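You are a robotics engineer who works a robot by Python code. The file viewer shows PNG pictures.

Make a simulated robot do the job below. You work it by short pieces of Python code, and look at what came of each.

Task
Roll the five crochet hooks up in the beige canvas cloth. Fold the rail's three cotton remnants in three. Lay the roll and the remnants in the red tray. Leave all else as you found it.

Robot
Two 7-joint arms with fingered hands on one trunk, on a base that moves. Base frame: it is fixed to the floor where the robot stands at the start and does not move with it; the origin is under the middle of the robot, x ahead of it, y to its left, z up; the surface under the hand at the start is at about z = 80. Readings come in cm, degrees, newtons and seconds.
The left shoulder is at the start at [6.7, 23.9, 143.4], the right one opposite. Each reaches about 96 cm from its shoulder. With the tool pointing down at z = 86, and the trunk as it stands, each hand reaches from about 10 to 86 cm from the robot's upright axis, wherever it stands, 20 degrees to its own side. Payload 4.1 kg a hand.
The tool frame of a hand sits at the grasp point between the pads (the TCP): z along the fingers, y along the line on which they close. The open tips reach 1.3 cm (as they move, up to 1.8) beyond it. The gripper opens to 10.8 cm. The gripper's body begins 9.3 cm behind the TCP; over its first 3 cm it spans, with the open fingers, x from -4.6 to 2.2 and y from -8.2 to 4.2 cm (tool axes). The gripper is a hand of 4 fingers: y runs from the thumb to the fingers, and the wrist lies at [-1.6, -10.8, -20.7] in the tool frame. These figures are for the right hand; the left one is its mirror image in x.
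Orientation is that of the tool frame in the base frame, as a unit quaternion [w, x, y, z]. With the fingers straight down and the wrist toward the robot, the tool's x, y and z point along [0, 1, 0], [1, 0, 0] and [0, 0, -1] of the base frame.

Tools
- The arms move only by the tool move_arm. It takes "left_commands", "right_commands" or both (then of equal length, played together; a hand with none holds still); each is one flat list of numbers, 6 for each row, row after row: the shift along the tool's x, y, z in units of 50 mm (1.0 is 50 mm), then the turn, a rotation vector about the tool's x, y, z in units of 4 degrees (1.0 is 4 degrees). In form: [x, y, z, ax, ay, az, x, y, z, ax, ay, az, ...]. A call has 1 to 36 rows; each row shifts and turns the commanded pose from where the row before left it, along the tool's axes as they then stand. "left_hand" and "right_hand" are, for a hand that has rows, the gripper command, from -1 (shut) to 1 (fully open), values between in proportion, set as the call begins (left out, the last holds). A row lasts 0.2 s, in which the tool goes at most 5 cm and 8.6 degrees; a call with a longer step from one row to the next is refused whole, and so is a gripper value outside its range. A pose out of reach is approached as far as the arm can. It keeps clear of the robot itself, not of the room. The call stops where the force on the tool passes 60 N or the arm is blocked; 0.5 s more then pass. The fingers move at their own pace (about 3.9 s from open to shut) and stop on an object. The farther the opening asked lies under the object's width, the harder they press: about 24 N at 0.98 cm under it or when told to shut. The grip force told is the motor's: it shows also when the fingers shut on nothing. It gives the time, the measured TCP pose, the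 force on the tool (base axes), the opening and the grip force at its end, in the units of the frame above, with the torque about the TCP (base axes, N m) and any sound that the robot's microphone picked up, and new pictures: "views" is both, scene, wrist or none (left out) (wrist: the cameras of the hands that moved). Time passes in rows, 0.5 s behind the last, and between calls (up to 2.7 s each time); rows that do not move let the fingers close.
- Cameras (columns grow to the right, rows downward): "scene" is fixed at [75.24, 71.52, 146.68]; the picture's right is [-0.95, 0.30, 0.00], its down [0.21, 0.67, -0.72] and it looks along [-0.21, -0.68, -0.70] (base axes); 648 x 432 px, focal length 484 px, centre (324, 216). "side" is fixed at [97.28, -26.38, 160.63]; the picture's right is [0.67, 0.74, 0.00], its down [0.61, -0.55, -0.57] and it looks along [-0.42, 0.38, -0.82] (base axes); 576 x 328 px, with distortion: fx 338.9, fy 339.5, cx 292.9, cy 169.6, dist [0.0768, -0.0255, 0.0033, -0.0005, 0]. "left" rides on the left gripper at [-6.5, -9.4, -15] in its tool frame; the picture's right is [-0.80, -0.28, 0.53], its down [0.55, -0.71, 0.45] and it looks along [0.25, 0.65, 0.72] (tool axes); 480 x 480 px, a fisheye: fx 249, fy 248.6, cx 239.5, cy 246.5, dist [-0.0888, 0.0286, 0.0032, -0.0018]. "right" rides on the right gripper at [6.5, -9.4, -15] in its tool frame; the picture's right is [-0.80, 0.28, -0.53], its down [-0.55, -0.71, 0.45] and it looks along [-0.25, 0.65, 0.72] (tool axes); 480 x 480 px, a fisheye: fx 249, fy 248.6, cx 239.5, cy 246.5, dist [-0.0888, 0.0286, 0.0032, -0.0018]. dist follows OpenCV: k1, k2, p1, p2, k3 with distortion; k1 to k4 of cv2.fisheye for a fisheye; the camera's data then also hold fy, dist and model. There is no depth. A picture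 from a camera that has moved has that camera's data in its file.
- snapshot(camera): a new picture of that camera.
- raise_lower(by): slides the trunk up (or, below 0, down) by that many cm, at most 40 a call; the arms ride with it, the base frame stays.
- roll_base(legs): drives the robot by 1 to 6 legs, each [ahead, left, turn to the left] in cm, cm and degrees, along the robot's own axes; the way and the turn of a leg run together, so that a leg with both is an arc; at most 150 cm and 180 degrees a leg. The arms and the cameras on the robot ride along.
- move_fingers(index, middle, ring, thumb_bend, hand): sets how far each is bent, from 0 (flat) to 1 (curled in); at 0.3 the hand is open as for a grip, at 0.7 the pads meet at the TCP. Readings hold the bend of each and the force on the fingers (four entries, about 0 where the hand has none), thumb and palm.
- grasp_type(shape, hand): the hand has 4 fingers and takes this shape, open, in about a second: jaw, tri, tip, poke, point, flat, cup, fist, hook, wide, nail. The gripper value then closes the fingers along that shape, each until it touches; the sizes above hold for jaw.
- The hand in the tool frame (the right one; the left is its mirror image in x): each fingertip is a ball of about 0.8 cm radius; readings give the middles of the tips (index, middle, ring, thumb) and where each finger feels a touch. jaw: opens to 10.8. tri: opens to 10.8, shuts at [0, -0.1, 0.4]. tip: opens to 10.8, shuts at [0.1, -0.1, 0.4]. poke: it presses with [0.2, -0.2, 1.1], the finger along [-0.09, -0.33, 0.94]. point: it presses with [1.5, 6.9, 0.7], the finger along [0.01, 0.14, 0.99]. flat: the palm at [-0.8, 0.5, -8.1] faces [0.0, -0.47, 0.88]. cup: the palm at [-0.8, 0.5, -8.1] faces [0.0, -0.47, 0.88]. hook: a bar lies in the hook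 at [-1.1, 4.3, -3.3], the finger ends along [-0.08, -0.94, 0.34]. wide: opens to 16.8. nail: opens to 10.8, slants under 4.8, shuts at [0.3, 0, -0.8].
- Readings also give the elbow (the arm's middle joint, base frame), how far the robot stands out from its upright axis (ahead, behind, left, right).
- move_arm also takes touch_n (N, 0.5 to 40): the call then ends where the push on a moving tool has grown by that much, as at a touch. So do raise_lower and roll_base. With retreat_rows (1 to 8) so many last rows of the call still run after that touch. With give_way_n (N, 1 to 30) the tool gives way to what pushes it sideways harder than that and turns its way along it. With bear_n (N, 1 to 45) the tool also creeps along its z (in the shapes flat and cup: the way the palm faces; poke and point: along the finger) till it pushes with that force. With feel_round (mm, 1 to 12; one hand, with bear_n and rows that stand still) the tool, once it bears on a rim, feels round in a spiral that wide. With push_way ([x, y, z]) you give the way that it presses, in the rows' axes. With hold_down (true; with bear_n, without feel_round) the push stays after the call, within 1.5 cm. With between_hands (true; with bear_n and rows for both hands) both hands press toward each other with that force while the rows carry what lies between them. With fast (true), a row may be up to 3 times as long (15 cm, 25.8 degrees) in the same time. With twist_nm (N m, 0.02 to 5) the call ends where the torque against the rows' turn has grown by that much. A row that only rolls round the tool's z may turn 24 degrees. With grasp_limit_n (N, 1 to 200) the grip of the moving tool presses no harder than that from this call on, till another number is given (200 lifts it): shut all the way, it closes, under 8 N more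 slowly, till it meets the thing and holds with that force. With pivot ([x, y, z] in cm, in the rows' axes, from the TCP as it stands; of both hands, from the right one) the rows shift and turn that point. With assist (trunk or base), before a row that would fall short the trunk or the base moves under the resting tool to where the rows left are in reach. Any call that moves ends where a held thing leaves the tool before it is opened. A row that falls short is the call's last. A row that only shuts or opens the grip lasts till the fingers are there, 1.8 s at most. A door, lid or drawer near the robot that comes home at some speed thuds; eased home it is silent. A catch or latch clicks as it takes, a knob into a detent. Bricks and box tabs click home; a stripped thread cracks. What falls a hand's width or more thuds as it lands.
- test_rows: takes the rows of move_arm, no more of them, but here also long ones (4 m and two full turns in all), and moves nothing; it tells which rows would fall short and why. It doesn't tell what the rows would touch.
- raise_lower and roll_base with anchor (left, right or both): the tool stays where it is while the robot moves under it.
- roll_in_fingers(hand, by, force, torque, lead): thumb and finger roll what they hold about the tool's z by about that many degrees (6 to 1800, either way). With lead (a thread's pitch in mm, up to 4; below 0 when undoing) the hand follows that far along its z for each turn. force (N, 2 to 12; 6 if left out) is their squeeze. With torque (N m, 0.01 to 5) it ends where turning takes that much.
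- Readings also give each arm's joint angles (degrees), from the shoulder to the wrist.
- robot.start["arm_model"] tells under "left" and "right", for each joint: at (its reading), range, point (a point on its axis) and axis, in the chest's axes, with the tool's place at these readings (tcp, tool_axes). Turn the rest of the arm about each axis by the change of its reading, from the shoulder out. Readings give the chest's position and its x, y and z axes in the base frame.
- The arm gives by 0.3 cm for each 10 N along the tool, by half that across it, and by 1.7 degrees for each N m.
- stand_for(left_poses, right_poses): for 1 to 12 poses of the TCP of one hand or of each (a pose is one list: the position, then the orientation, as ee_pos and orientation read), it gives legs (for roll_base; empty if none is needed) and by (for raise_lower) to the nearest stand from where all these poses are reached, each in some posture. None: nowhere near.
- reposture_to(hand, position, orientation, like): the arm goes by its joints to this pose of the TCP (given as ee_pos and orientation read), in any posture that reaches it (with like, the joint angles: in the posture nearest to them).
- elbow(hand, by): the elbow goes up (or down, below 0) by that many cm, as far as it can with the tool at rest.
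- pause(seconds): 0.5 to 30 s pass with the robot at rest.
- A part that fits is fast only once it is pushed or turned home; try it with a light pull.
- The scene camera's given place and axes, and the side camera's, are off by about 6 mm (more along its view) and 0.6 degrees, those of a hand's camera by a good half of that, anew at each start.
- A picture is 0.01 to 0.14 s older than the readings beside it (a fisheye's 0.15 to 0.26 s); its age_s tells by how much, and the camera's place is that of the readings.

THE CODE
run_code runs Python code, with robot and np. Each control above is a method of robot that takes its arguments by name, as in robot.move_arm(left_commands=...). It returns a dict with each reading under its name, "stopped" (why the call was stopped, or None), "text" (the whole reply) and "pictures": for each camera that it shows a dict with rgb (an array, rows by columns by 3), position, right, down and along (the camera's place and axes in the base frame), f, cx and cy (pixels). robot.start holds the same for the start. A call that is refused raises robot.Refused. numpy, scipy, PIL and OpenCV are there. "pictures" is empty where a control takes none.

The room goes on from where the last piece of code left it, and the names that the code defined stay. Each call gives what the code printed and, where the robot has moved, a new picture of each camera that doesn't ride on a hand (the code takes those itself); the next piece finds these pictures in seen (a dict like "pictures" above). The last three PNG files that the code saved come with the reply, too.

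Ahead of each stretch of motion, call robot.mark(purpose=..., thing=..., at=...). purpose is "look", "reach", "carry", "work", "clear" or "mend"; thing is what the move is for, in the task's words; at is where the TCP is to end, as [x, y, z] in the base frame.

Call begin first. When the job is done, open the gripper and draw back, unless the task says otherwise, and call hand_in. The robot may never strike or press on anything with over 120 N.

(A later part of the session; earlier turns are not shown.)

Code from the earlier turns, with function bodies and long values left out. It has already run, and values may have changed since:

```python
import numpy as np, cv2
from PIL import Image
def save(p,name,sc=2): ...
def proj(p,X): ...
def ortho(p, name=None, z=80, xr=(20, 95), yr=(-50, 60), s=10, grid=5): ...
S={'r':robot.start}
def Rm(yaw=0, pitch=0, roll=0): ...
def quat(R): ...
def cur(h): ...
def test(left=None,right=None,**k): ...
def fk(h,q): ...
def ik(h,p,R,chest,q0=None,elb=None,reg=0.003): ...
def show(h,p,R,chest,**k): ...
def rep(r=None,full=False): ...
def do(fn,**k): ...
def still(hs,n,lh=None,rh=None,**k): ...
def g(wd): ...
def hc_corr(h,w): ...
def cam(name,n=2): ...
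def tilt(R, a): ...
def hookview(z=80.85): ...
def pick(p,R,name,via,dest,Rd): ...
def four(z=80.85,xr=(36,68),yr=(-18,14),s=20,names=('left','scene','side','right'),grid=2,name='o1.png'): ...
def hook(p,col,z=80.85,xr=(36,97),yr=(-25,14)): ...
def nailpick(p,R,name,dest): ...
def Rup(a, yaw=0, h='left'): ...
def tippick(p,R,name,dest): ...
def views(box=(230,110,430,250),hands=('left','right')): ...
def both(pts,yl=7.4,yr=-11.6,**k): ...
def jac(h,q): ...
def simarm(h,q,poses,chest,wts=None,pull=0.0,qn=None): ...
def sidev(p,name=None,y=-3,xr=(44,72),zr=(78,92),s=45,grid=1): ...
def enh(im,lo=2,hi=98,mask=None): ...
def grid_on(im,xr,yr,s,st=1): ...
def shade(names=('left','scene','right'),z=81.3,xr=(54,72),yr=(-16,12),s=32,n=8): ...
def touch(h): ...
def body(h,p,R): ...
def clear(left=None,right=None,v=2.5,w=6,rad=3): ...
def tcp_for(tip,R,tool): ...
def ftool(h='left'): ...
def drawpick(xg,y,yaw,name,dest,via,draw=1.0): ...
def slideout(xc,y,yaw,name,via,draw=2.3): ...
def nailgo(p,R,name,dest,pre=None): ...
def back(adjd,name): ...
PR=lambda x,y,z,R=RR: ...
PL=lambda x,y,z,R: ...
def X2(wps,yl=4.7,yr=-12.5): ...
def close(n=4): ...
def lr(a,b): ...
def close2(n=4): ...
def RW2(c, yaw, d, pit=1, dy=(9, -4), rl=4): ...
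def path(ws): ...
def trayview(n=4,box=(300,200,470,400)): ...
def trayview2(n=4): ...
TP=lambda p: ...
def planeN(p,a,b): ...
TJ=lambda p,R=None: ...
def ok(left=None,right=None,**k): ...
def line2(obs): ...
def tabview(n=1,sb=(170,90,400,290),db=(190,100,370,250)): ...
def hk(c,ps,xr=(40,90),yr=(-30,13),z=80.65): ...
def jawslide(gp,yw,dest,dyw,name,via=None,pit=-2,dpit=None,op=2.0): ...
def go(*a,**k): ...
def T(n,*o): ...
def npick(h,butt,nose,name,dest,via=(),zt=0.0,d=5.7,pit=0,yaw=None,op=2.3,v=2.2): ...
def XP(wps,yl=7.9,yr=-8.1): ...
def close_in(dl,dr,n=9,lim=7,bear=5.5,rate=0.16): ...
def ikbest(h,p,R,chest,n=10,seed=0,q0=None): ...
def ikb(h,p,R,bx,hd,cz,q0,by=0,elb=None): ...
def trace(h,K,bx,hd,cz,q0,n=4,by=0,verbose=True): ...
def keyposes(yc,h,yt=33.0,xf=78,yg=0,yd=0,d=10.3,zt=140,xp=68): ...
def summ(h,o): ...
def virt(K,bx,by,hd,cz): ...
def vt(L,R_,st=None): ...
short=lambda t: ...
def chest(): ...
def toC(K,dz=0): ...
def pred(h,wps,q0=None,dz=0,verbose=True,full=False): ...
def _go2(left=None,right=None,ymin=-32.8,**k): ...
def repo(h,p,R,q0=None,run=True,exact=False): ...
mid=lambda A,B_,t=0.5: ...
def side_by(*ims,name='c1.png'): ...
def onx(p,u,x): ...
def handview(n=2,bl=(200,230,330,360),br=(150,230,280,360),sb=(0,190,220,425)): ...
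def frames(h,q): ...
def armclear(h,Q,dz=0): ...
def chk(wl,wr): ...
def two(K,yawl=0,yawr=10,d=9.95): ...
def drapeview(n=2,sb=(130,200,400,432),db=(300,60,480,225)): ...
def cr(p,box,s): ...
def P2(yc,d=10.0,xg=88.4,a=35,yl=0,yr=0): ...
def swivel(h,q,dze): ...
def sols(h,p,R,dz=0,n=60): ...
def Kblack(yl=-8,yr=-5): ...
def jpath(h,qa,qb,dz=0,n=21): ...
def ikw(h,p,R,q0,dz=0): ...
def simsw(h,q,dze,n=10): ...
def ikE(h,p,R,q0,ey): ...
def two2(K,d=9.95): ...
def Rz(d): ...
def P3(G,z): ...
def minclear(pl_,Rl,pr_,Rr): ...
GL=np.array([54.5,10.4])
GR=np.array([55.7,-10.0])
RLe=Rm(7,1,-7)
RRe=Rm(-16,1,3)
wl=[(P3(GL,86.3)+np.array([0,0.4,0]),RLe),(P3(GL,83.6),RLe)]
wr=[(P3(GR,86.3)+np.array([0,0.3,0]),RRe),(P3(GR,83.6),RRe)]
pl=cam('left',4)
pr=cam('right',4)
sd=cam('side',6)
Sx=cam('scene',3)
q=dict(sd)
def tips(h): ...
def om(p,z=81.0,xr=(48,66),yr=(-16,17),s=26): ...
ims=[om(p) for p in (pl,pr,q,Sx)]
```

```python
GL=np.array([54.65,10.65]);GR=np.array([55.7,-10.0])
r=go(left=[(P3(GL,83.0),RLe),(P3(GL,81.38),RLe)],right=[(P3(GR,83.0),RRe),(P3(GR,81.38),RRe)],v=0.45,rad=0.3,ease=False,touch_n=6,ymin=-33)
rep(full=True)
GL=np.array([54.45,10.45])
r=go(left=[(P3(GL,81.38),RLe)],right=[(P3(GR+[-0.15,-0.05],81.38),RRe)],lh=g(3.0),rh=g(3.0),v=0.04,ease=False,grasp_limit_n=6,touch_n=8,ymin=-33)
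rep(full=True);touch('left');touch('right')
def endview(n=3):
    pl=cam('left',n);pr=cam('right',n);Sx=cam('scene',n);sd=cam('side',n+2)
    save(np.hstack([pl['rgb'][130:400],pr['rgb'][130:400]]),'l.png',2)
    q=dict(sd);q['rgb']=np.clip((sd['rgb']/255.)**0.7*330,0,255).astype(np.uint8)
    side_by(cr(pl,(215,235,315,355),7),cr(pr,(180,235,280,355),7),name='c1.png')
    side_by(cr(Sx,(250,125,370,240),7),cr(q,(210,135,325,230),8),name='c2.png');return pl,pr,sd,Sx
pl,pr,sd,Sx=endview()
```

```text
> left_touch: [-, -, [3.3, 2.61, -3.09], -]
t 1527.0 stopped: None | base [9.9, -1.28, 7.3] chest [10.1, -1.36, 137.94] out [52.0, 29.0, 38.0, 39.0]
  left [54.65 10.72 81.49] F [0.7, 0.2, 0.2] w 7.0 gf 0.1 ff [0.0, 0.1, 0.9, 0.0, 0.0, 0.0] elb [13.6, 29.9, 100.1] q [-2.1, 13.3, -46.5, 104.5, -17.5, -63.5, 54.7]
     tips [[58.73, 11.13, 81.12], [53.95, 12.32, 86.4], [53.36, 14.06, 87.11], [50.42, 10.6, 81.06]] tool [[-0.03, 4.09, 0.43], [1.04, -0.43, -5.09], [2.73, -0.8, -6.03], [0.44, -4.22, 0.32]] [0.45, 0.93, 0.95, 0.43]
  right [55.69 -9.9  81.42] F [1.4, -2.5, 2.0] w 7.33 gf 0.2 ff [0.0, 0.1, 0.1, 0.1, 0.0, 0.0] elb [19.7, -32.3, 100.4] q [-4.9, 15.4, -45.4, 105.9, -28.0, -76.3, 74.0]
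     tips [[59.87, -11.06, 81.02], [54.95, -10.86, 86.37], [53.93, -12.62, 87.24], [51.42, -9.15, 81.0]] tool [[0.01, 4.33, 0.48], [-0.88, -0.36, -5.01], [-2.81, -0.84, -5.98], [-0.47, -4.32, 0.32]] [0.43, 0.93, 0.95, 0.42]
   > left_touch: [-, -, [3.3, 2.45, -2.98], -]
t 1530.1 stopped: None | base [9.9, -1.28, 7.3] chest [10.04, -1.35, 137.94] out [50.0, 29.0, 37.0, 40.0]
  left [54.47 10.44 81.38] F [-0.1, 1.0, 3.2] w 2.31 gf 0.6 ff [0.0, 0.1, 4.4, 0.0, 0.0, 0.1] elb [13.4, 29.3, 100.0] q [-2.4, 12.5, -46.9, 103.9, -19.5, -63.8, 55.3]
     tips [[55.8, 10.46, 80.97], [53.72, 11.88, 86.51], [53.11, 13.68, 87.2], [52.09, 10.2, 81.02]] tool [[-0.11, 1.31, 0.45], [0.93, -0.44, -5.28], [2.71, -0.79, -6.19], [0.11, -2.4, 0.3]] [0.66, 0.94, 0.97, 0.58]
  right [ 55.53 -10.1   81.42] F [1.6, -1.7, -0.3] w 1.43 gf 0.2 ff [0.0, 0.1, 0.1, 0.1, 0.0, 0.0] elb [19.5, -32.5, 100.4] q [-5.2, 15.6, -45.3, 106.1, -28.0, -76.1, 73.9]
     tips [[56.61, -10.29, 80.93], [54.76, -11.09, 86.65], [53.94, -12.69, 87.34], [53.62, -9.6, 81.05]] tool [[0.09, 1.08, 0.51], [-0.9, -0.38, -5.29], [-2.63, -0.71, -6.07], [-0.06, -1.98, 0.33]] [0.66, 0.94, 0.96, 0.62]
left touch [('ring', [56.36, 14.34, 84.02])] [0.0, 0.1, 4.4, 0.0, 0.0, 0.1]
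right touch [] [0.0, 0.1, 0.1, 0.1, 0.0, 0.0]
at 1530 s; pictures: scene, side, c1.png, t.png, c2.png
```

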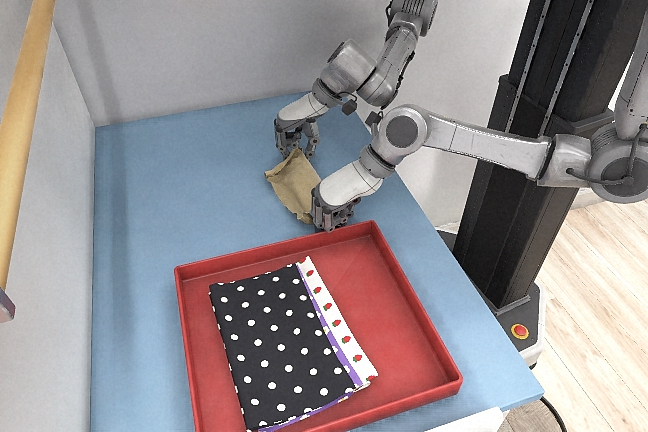

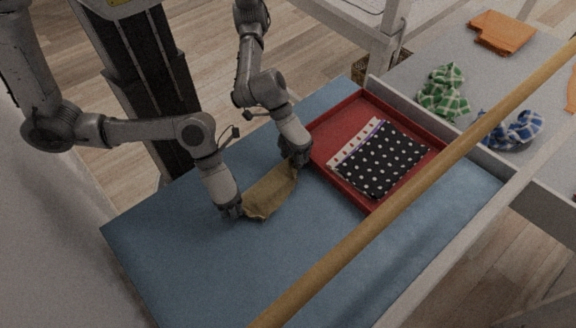

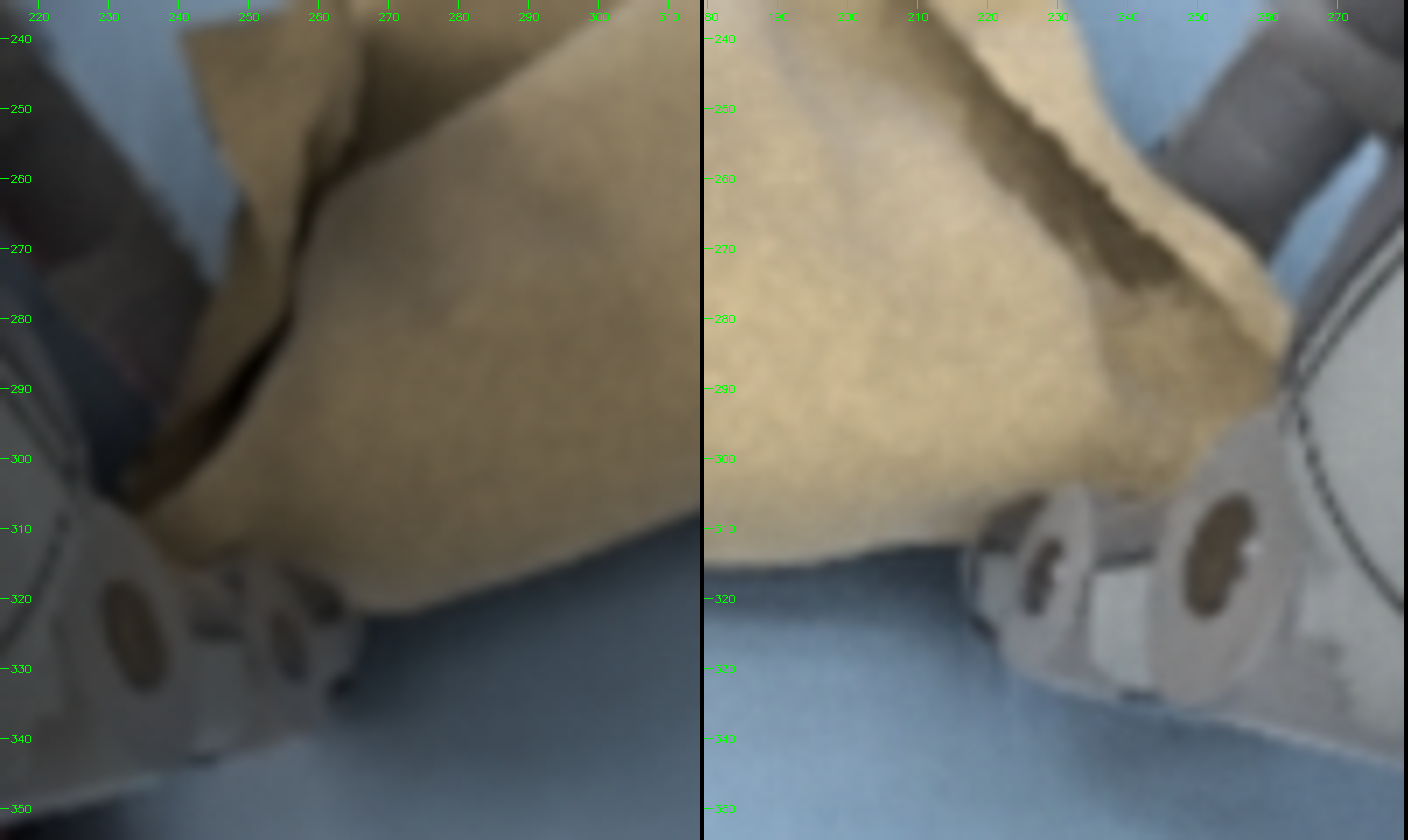

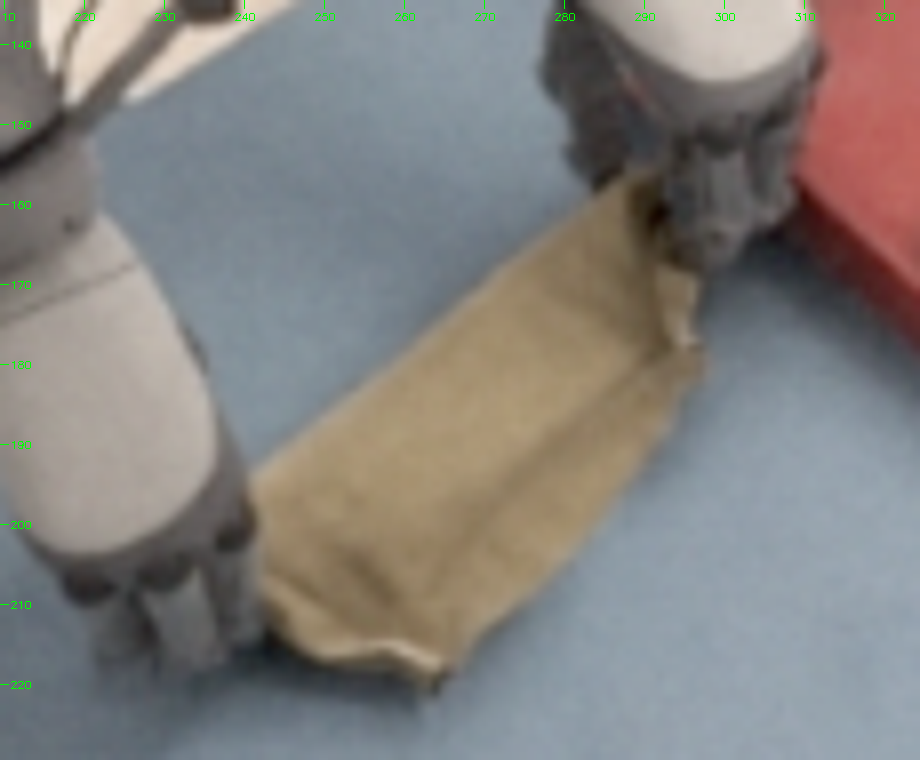

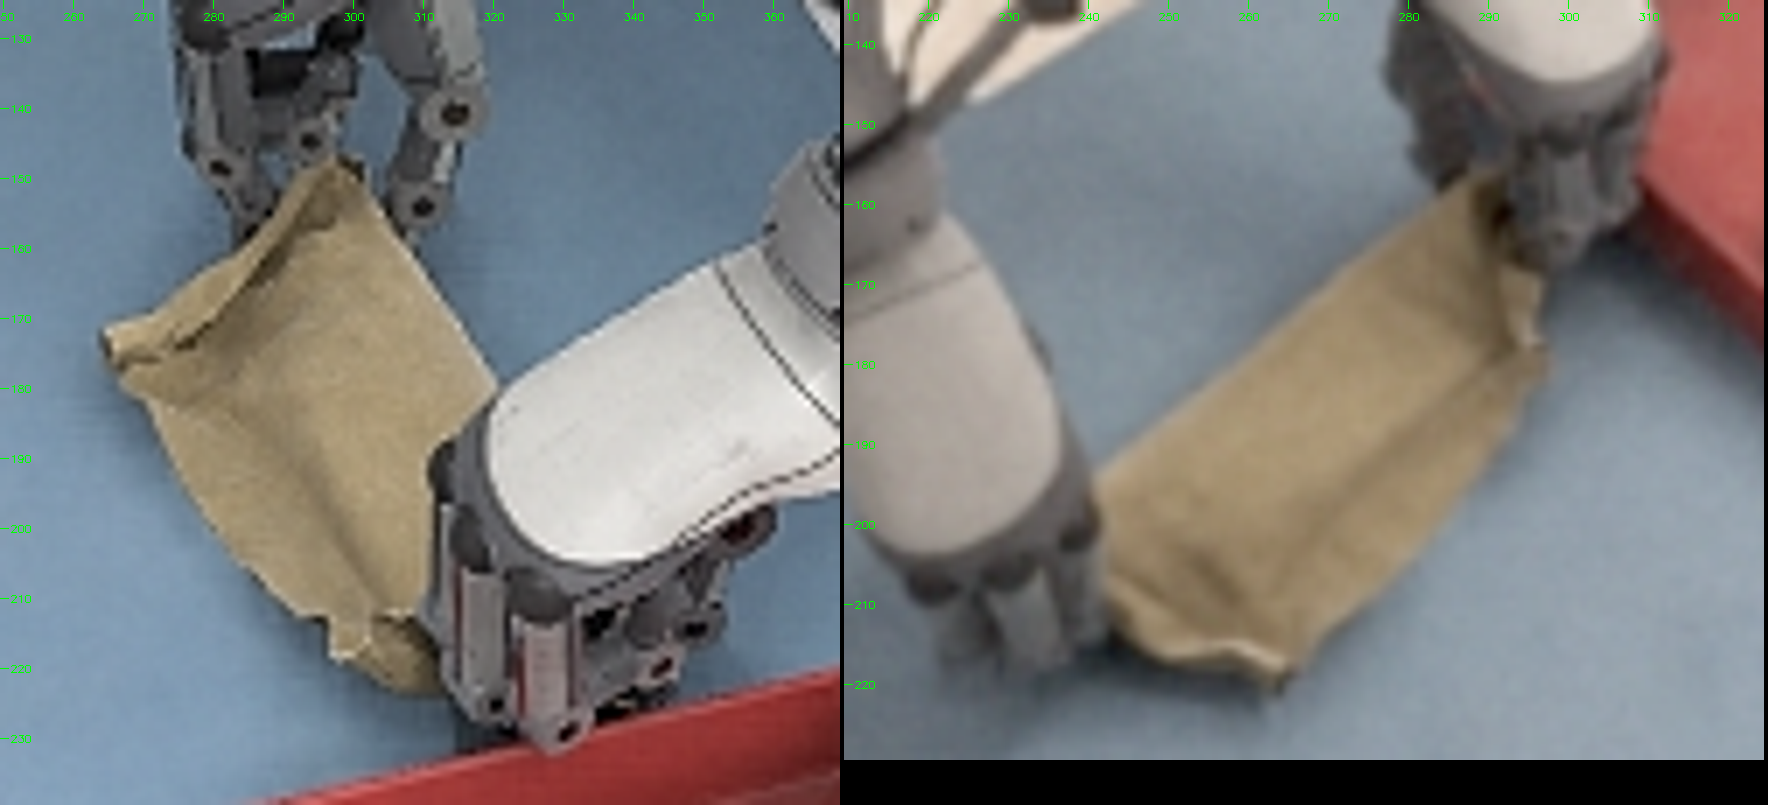

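```python
RLe=Rm(4,1,-2.5)
r=go(left=[([54.3,10.35,81.38],RLe)],right=[([55.45,-10.05,81.38],RRe)],lh=-1,rh=-1,v=0.05,w=1.5,ease=False,grasp_limit_n=6,hold=4,ymin=-33)
rep(full=True);touch('left');touch('right')
r=still(('left','right'),3,lh=-1,rh=-1,grasp_limit_n=12);rep(full=True);touch('left');touch('right')
pl,pr,sd,Sx=endview()
```

```text
t 1532.3 stopped: None | base [9.9, -1.28, 7.3] chest [10.09, -1.37, 137.94] out [50.0, 29.0, 38.0, 40.0]
  left [54.28 10.26 81.3 ] F [1.3, -0.1, 2.4] w 0.97 gf 2.5 ff [0.0, 0.0, 0.0, 0.0, 0.2, 0.0] elb [14.2, 29.8, 100.1] q [-1.2, 13.1, -48.7, 103.8, -19.4, -65.5, 52.4]
     tips [[54.91, 10.02, 81.0], [53.77, 11.48, 87.05], [53.37, 13.29, 87.72], [52.75, 10.14, 81.01]] tool [[-0.27, 0.61, 0.32], [0.95, -0.33, -5.81], [2.74, -0.6, -6.59], [0.0, -1.54, 0.26]] [0.71, 0.97, 0.99, 0.64]
  right [ 55.56 -10.05  81.36] F [1.7, -2.4, -0.1] w 0.66 gf 5.6 ff [0.0, 0.1, 0.0, 0.1, 0.0, 0.0] elb [19.4, -32.5, 100.5] q [-5.3, 15.6, -45.2, 106.1, -27.9, -75.6, 74.1]
     tips [[56.0, -9.91, 81.01], [54.94, -11.2, 87.59], [54.04, -12.88, 88.33], [54.19, -9.64, 81.02]] tool [[0.24, 0.38, 0.37], [-0.92, -0.17, -6.3], [-2.74, -0.56, -7.15], [0.0, -1.44, 0.31]] [0.71, 1.0, 1.0, 0.65]
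left touch [] [0.0, 0.0, 0.0, 0.0, 0.2, 0.0]
right touch [] [0.0, 0.1, 0.0, 0.1, 0.0, 0.0]
   > left_touch: [-, -, -, [-0.37, -1.61, 1.35]]
t 1533.4 stopped: None | base [9.9, -1.28, 7.3] chest [10.09, -1.37, 137.94] out [50.0, 29.0, 38.0, 40.0]
  left [54.29 10.26 81.32] F [1.5, -0.2, 3.1] w 0.31 gf 12.2 ff [0.0, 0.0, 0.0, 0.0, 1.0, 0.1] elb [14.2, 29.8, 100.1] q [-1.1, 13.1, -48.7, 103.9, -19.3, -65.6, 52.4]
     tips [[54.54, 9.94, 80.95], [53.93, 11.47, 87.54], [53.61, 13.31, 88.26], [53.0, 10.14, 81.09]] tool [[-0.32, 0.22, 0.39], [0.9, -0.17, -6.28], [2.72, -0.36, -7.1], [-0.02, -1.3, 0.21]] [0.71, 1.0, 1.0, 0.66]
  right [ 55.56 -10.06  81.35] F [1.7, -2.4, -0.3] w 0.22 gf 12.4 ff [0.1, 0.0, 0.0, 0.1, 0.0, 0.1] elb [19.4, -32.5, 100.5] q [-5.3, 15.6, -45.2, 106.1, -27.9, -75.6, 74.1]
     tips [[56.08, -9.19, 81.06], [54.89, -11.19, 87.76], [54.04, -12.89, 88.32], [54.41, -9.67, 81.08]] tool [[0.96, 0.26, 0.35], [-0.9, -0.22, -6.48], [-2.74, -0.56, -7.15], [0.04, -1.22, 0.25]] [0.71, 1.0, 1.0, 0.66]
left touch [('thumb', [52.74, 9.71, 79.96])] [0.0, 0.0, 0.0, 0.0, 1.0, 0.1]
right touch [] [0.1, 0.0, 0.0, 0.1, 0.0, 0.1]
at 1534 s; pictures: scene, side, c1.png, t.png, c2.png
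```

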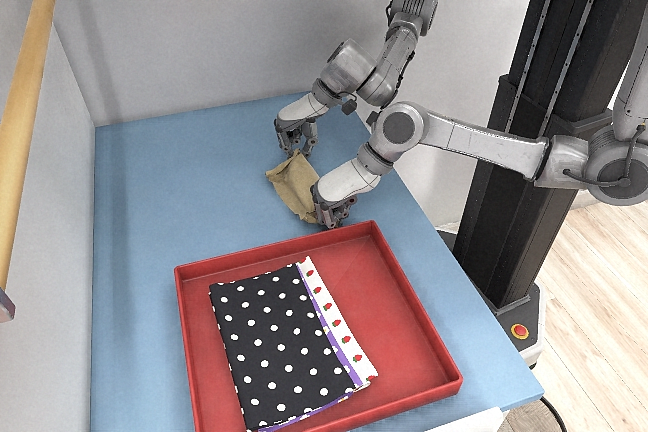

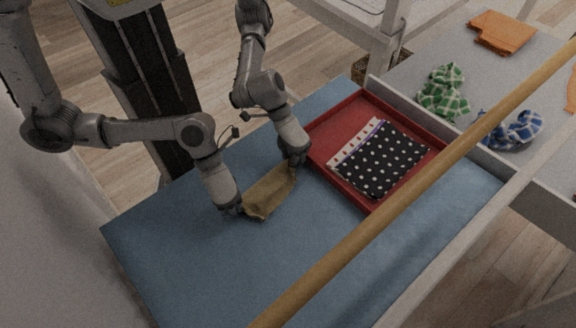

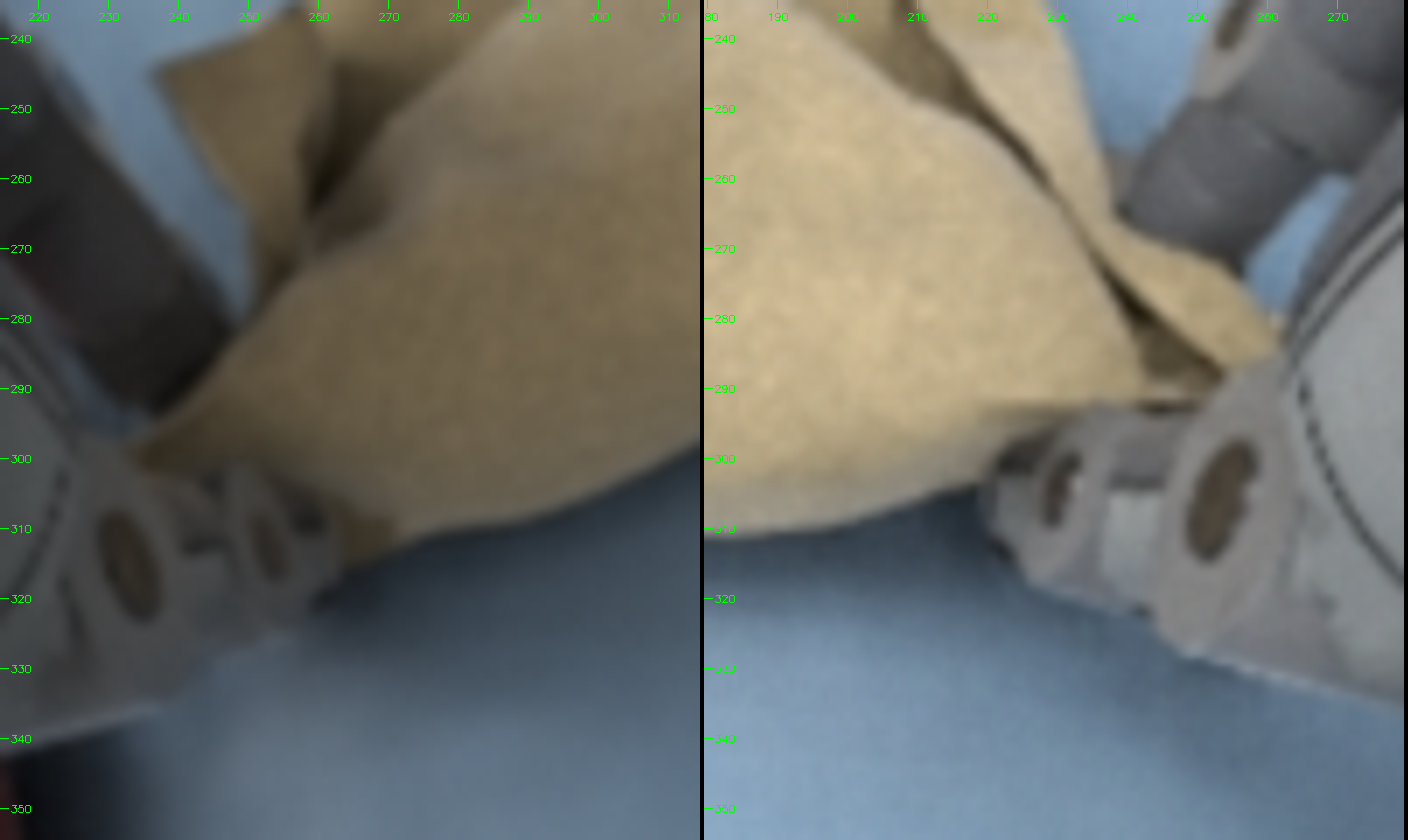

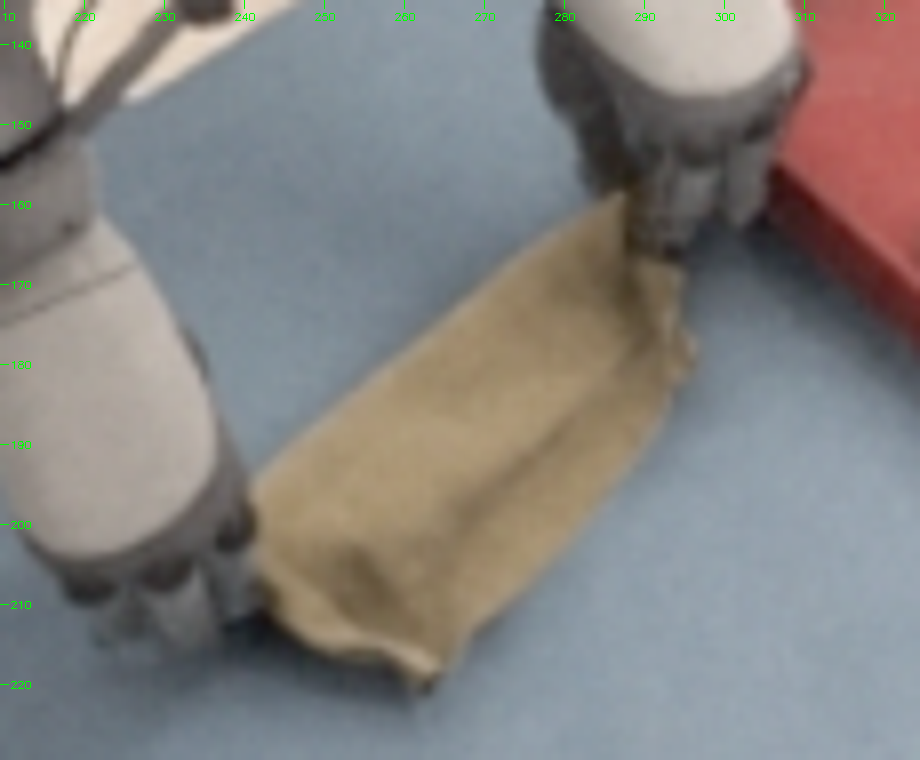

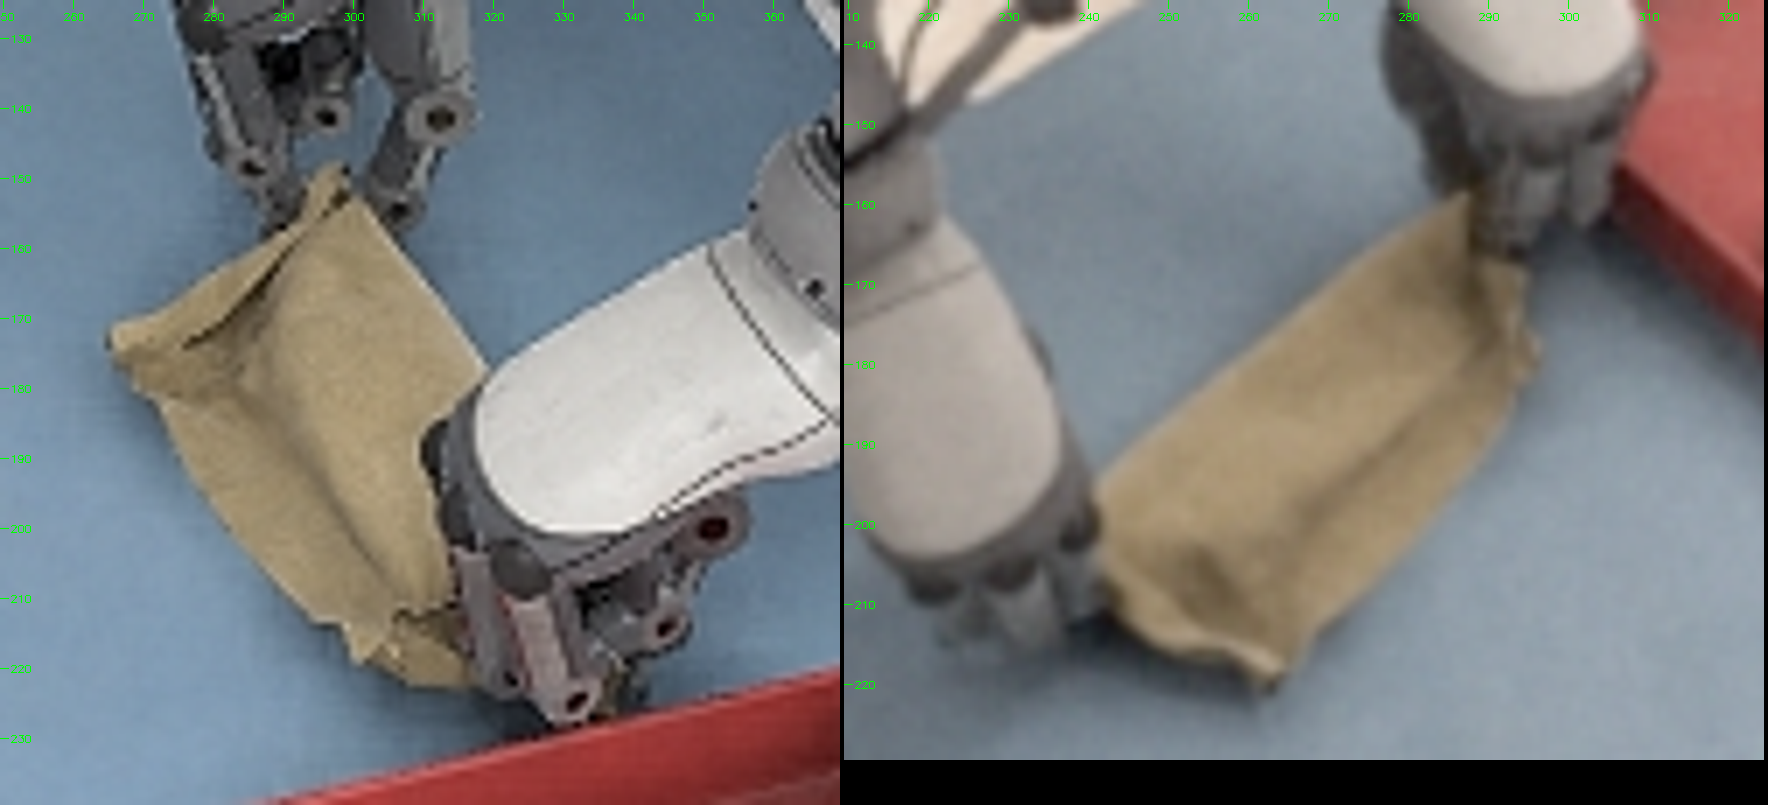

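```python
robot.mark(purpose='carry',thing='roll',at=[53.5,41,82.5])
r=go(left=[([54.3,10.3,84.4],RLe)],right=[([55.5,-10.05,84.4],RRe)],v=0.35,ease=False,ymin=-33)
rep(full=True);touch('left');touch('right')
pl,pr,sd,Sx=endview()
save(np.hstack([pl['rgb'][130:400],pr['rgb'][130:400]]),'l.png',2)
```

```text
t 1536.0 stopped: None | base [9.9, -1.28, 7.3] chest [10.13, -1.36, 137.93] out [50.0, 29.0, 38.0, 40.0]
  left [54.36 10.36 84.27] F [1.5, 1.4, 0.1] w 0.0 gf 5.5 ff [0.1, 0.0, 0.1, 0.0, 0.0, 0.0] elb [14.6, 29.8, 100.1] q [-0.6, 13.0, -48.4, 108.7, -18.6, -70.7, 50.2]
     tips [[54.57, 10.0, 83.94], [53.99, 11.56, 90.38], [53.61, 13.3, 91.14], [53.02, 10.28, 83.91]] tool [[-0.36, 0.18, 0.35], [0.96, -0.18, -6.16], [2.68, -0.43, -7.0], [0.02, -1.35, 0.33]] [0.7, 1.0, 1.0, 0.7]
  right [55.43 -9.97 84.43] F [0.9, -1.7, -3.7] w 0.02 gf 12.5 ff [0.1, 0.1, 0.1, 0.1, 0.0, 0.0] elb [19.8, -32.4, 100.4] q [-4.7, 15.5, -45.3, 111.2, -27.2, -81.2, 71.7]
     tips [[55.73, -9.87, 84.07], [54.77, -11.07, 90.85], [53.9, -12.76, 91.42], [54.3, -9.62, 84.12]] tool [[0.16, 0.25, 0.37], [-0.9, -0.22, -6.48], [-2.74, -0.56, -7.15], [0.0, -1.19, 0.29]] [0.7, 1.0, 1.0, 0.67]
left touch [] [0.1, 0.0, 0.1, 0.0, 0.0, 0.0]
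right touch [] [0.1, 0.1, 0.1, 0.1, 0.0, 0.0]
at 1536 s; pictures: scene, side, t.png, c2.png, l.png
```

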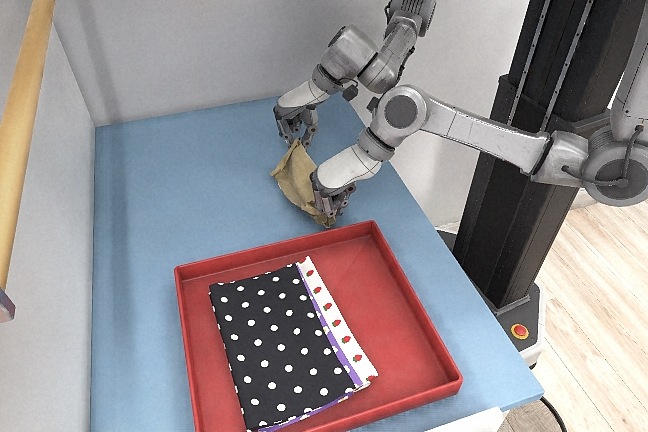

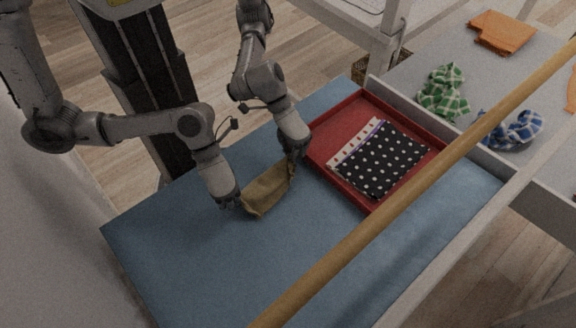

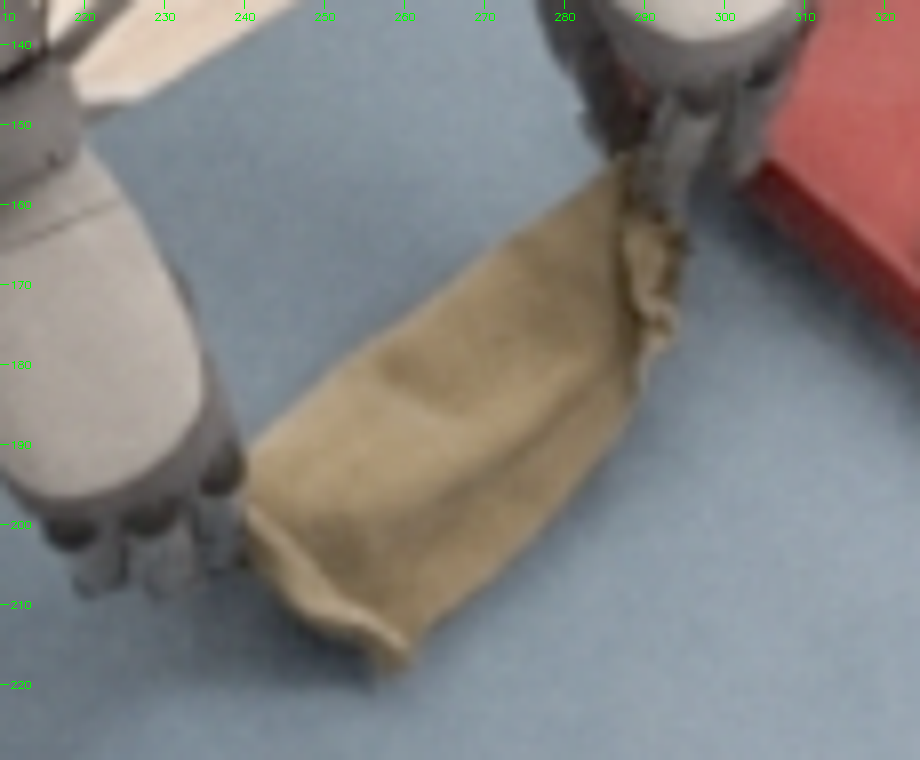

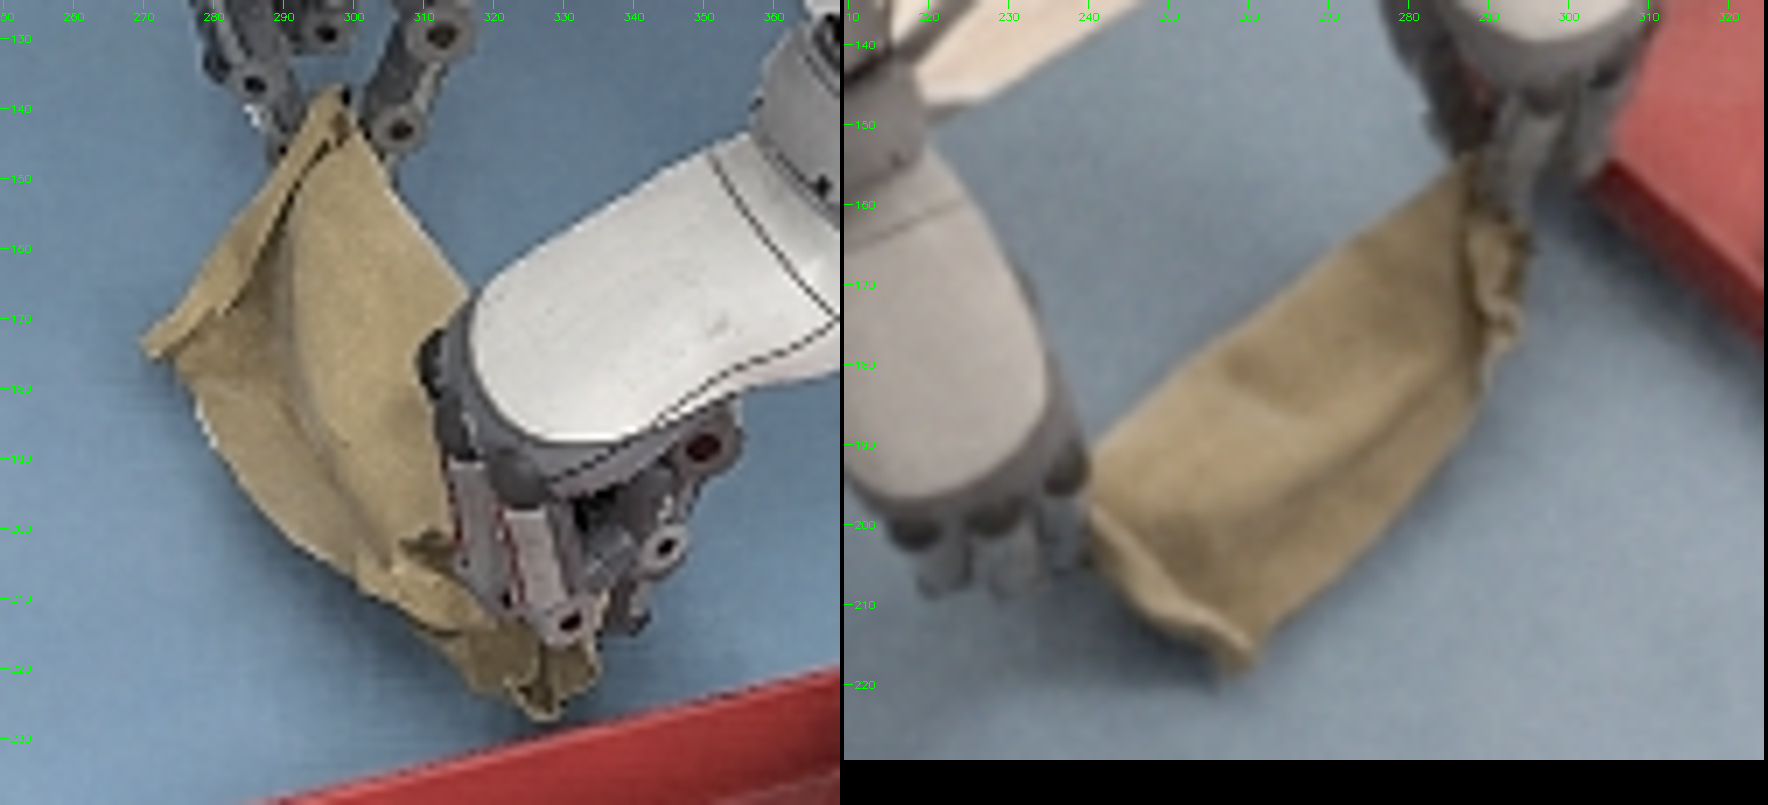

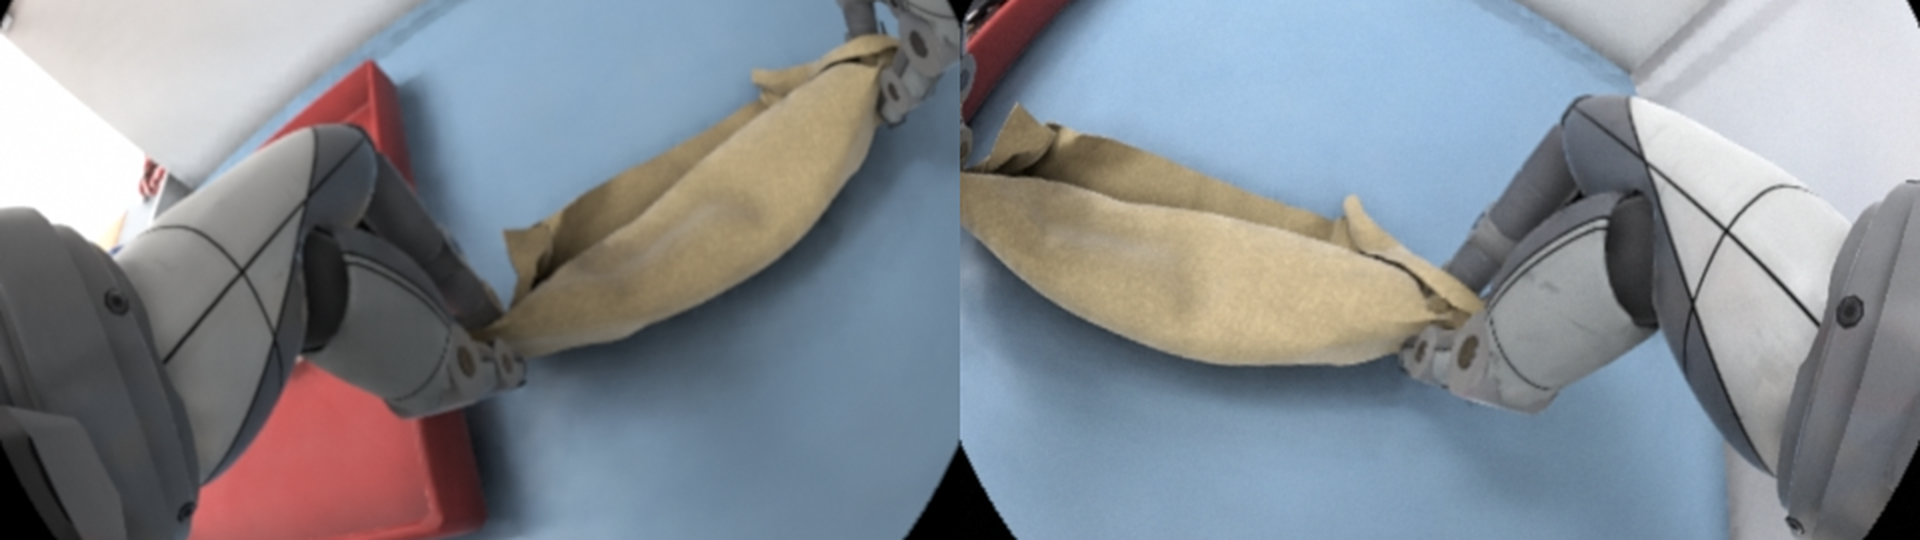

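```python
Sx=cam('scene',10);sd=cam('side',12);pl=cam('left',6);pr=cam('right',6)
def br(p,gm=0.6,k=300):
    q=dict(p);q['rgb']=np.clip((p['rgb']/255.)**gm*k,0,255).astype(np.uint8);return q
side_by(cr(br(Sx,0.8,280),(295,190,355,235),16),cr(br(sd,0.6,330),(268,138,313,190),14),name='c1.png')
side_by(cr(br(pl),(215,230,345,345),7),cr(br(pr,0.8,260),(0,150,90,270),7),name='c2.png')
print(proj(Sx,[54.3,10.3,84.3]),proj(Sx,[54.3,12.3,84.3]),proj(Sx,[54.3,12.3,82]),proj(Sx,[54.3,12.3,80.3]))
```

```text
[331.03203502 210.17503095] [334.52272323 217.45610187] [334.35285758 226.25940237] [334.23119954 232.56434027]
at 1536 s; pictures: c1.png, t.png, c2.png
```

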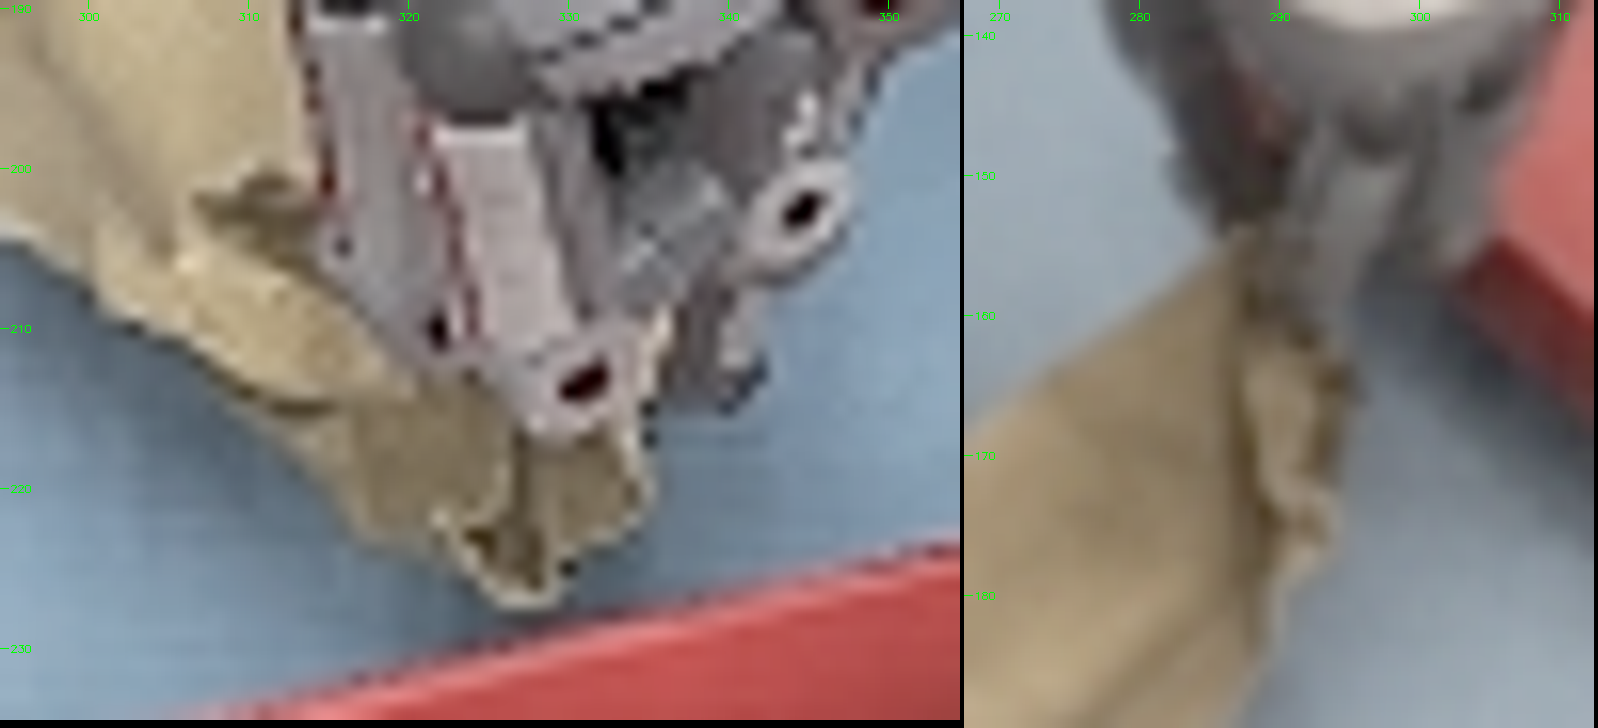

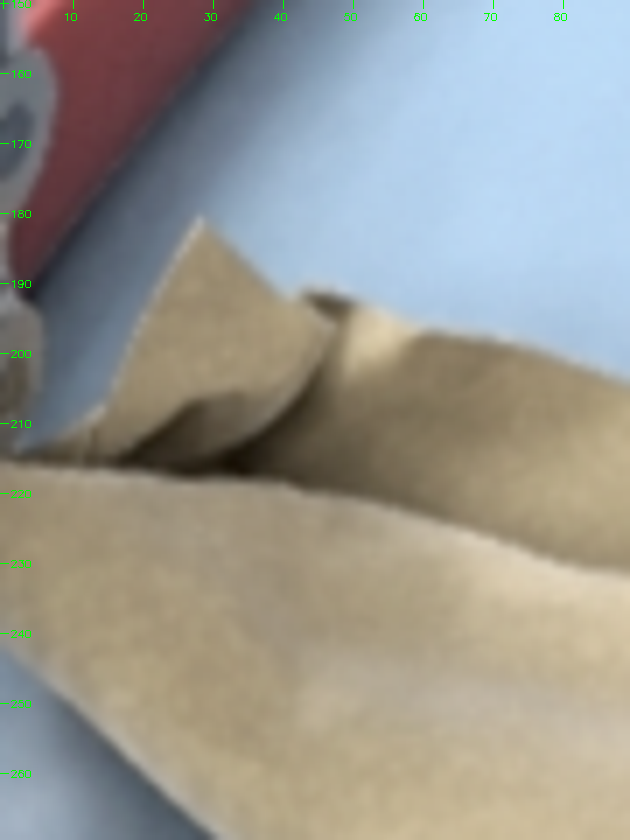

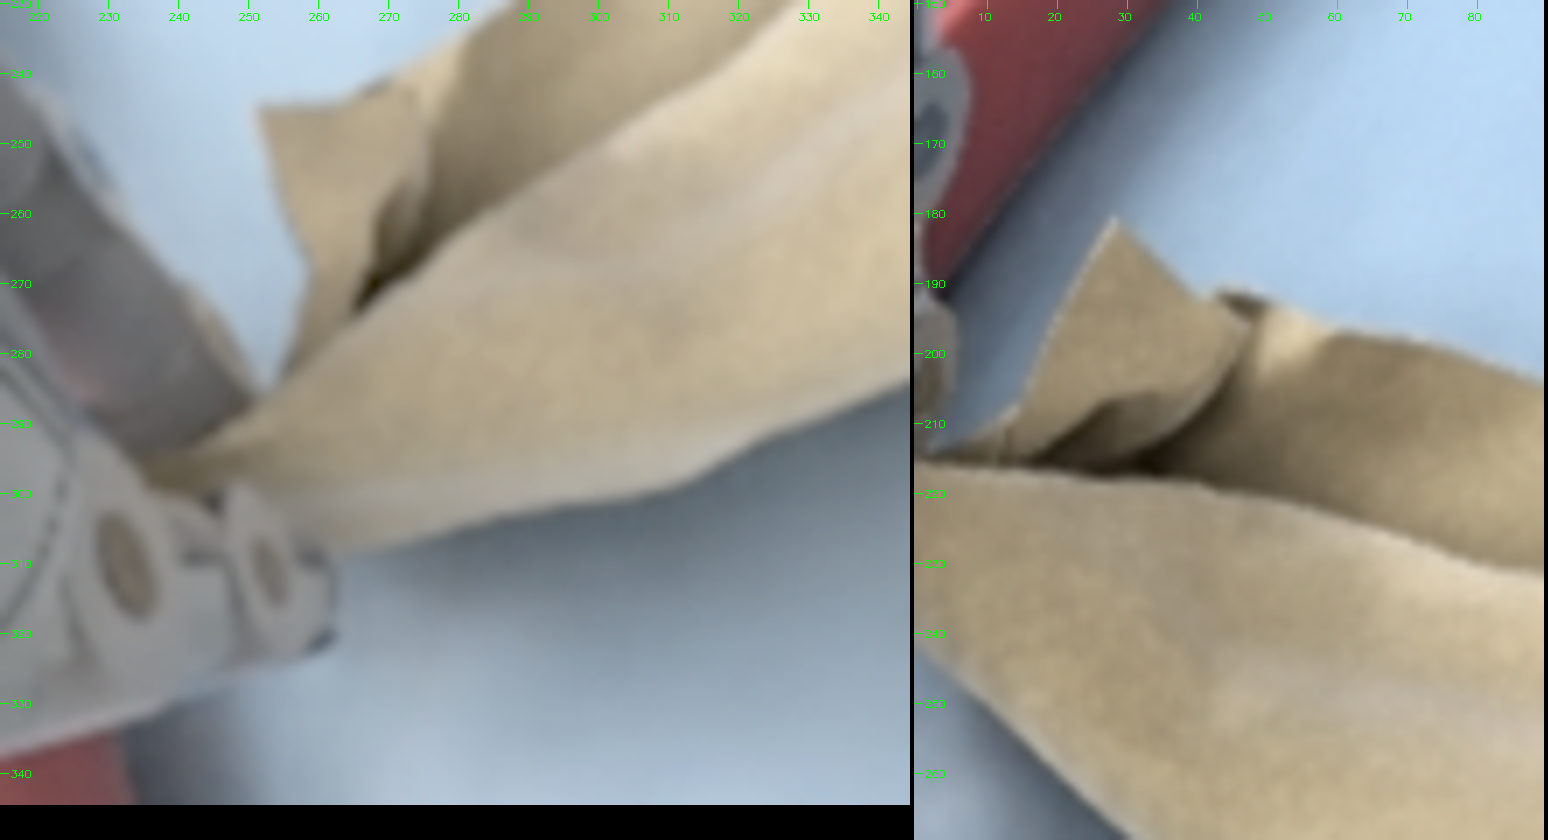

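```python
robot.mark(purpose='mend',thing='left end of the roll',at=[54.8,10.1,81.3])
r=go(left=[([54.4,10.35,83.0],RLe)],right=[([55.5,-10.05,81.9],RRe)],v=0.5,ease=False,ymin=-33)
r=go(left=[([54.9,10.4,83.0],RLe)],lh=g(5.2),v=0.1,hold=5,ease=False)
rep(full=True)
Sx=cam('scene',6);sd=cam('side',8);pl=cam('left',4);pr=cam('right',4)
side_by(cr(br(Sx,0.8,280),(295,190,355,235),16),cr(br(sd,0.6,330),(268,138,313,190),14),name='c1.png')
side_by(cr(br(pl),(200,230,345,375),6),cr(br(pr,0.8,260),(0,150,90,270),7),name='c2.png')
ims=[om(p) for p in (pl,pr)];Image.fromarray(np.vstack(ims)).save('o1.png')
```

```text
t 1540.5 stopped: None | base [9.9, -1.28, 7.3] chest [10.11, -1.36, 137.91] out [52.0, 29.0, 38.0, 40.0]
  left [54.89 10.38 82.97] F [2.9, 1.0, -0.1] w 5.13 gf 0.1 ff [0.1, 0.1, 0.0, 0.1, 0.1, 0.0] elb [15.1, 29.9, 100.1] q [0.1, 13.2, -48.6, 106.1, -18.4, -68.7, 51.4]
     tips [[58.28, 10.51, 82.51], [54.28, 11.56, 87.94], [53.85, 13.3, 88.78], [51.38, 10.45, 82.59]] tool [[-0.07, 3.38, 0.53], [1.0, -0.44, -5.03], [2.73, -0.74, -5.95], [0.32, -3.5, 0.3]] [0.5, 0.93, 0.95, 0.51]
  right [ 55.5  -10.09  81.9 ] F [0.0, -0.8, 1.2] w 0.0 gf 11.7 ff [0.1, 0.1, 0.0, 0.0, 0.0, 0.0] elb [19.5, -32.4, 100.4] q [-5.2, 15.5, -45.3, 107.1, -27.8, -77.1, 73.7]
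     tips [[55.8, -9.99, 81.54], [54.84, -11.19, 88.32], [53.98, -12.89, 88.89], [54.37, -9.74, 81.59]] tool [[0.16, 0.25, 0.37], [-0.9, -0.22, -6.48], [-2.74, -0.56, -7.15], [0.0, -1.19, 0.29]] [0.7, 1.0, 1.0, 0.67]
at 1541 s; pictures: scene, side, t.png, c2.png, o1.png
```

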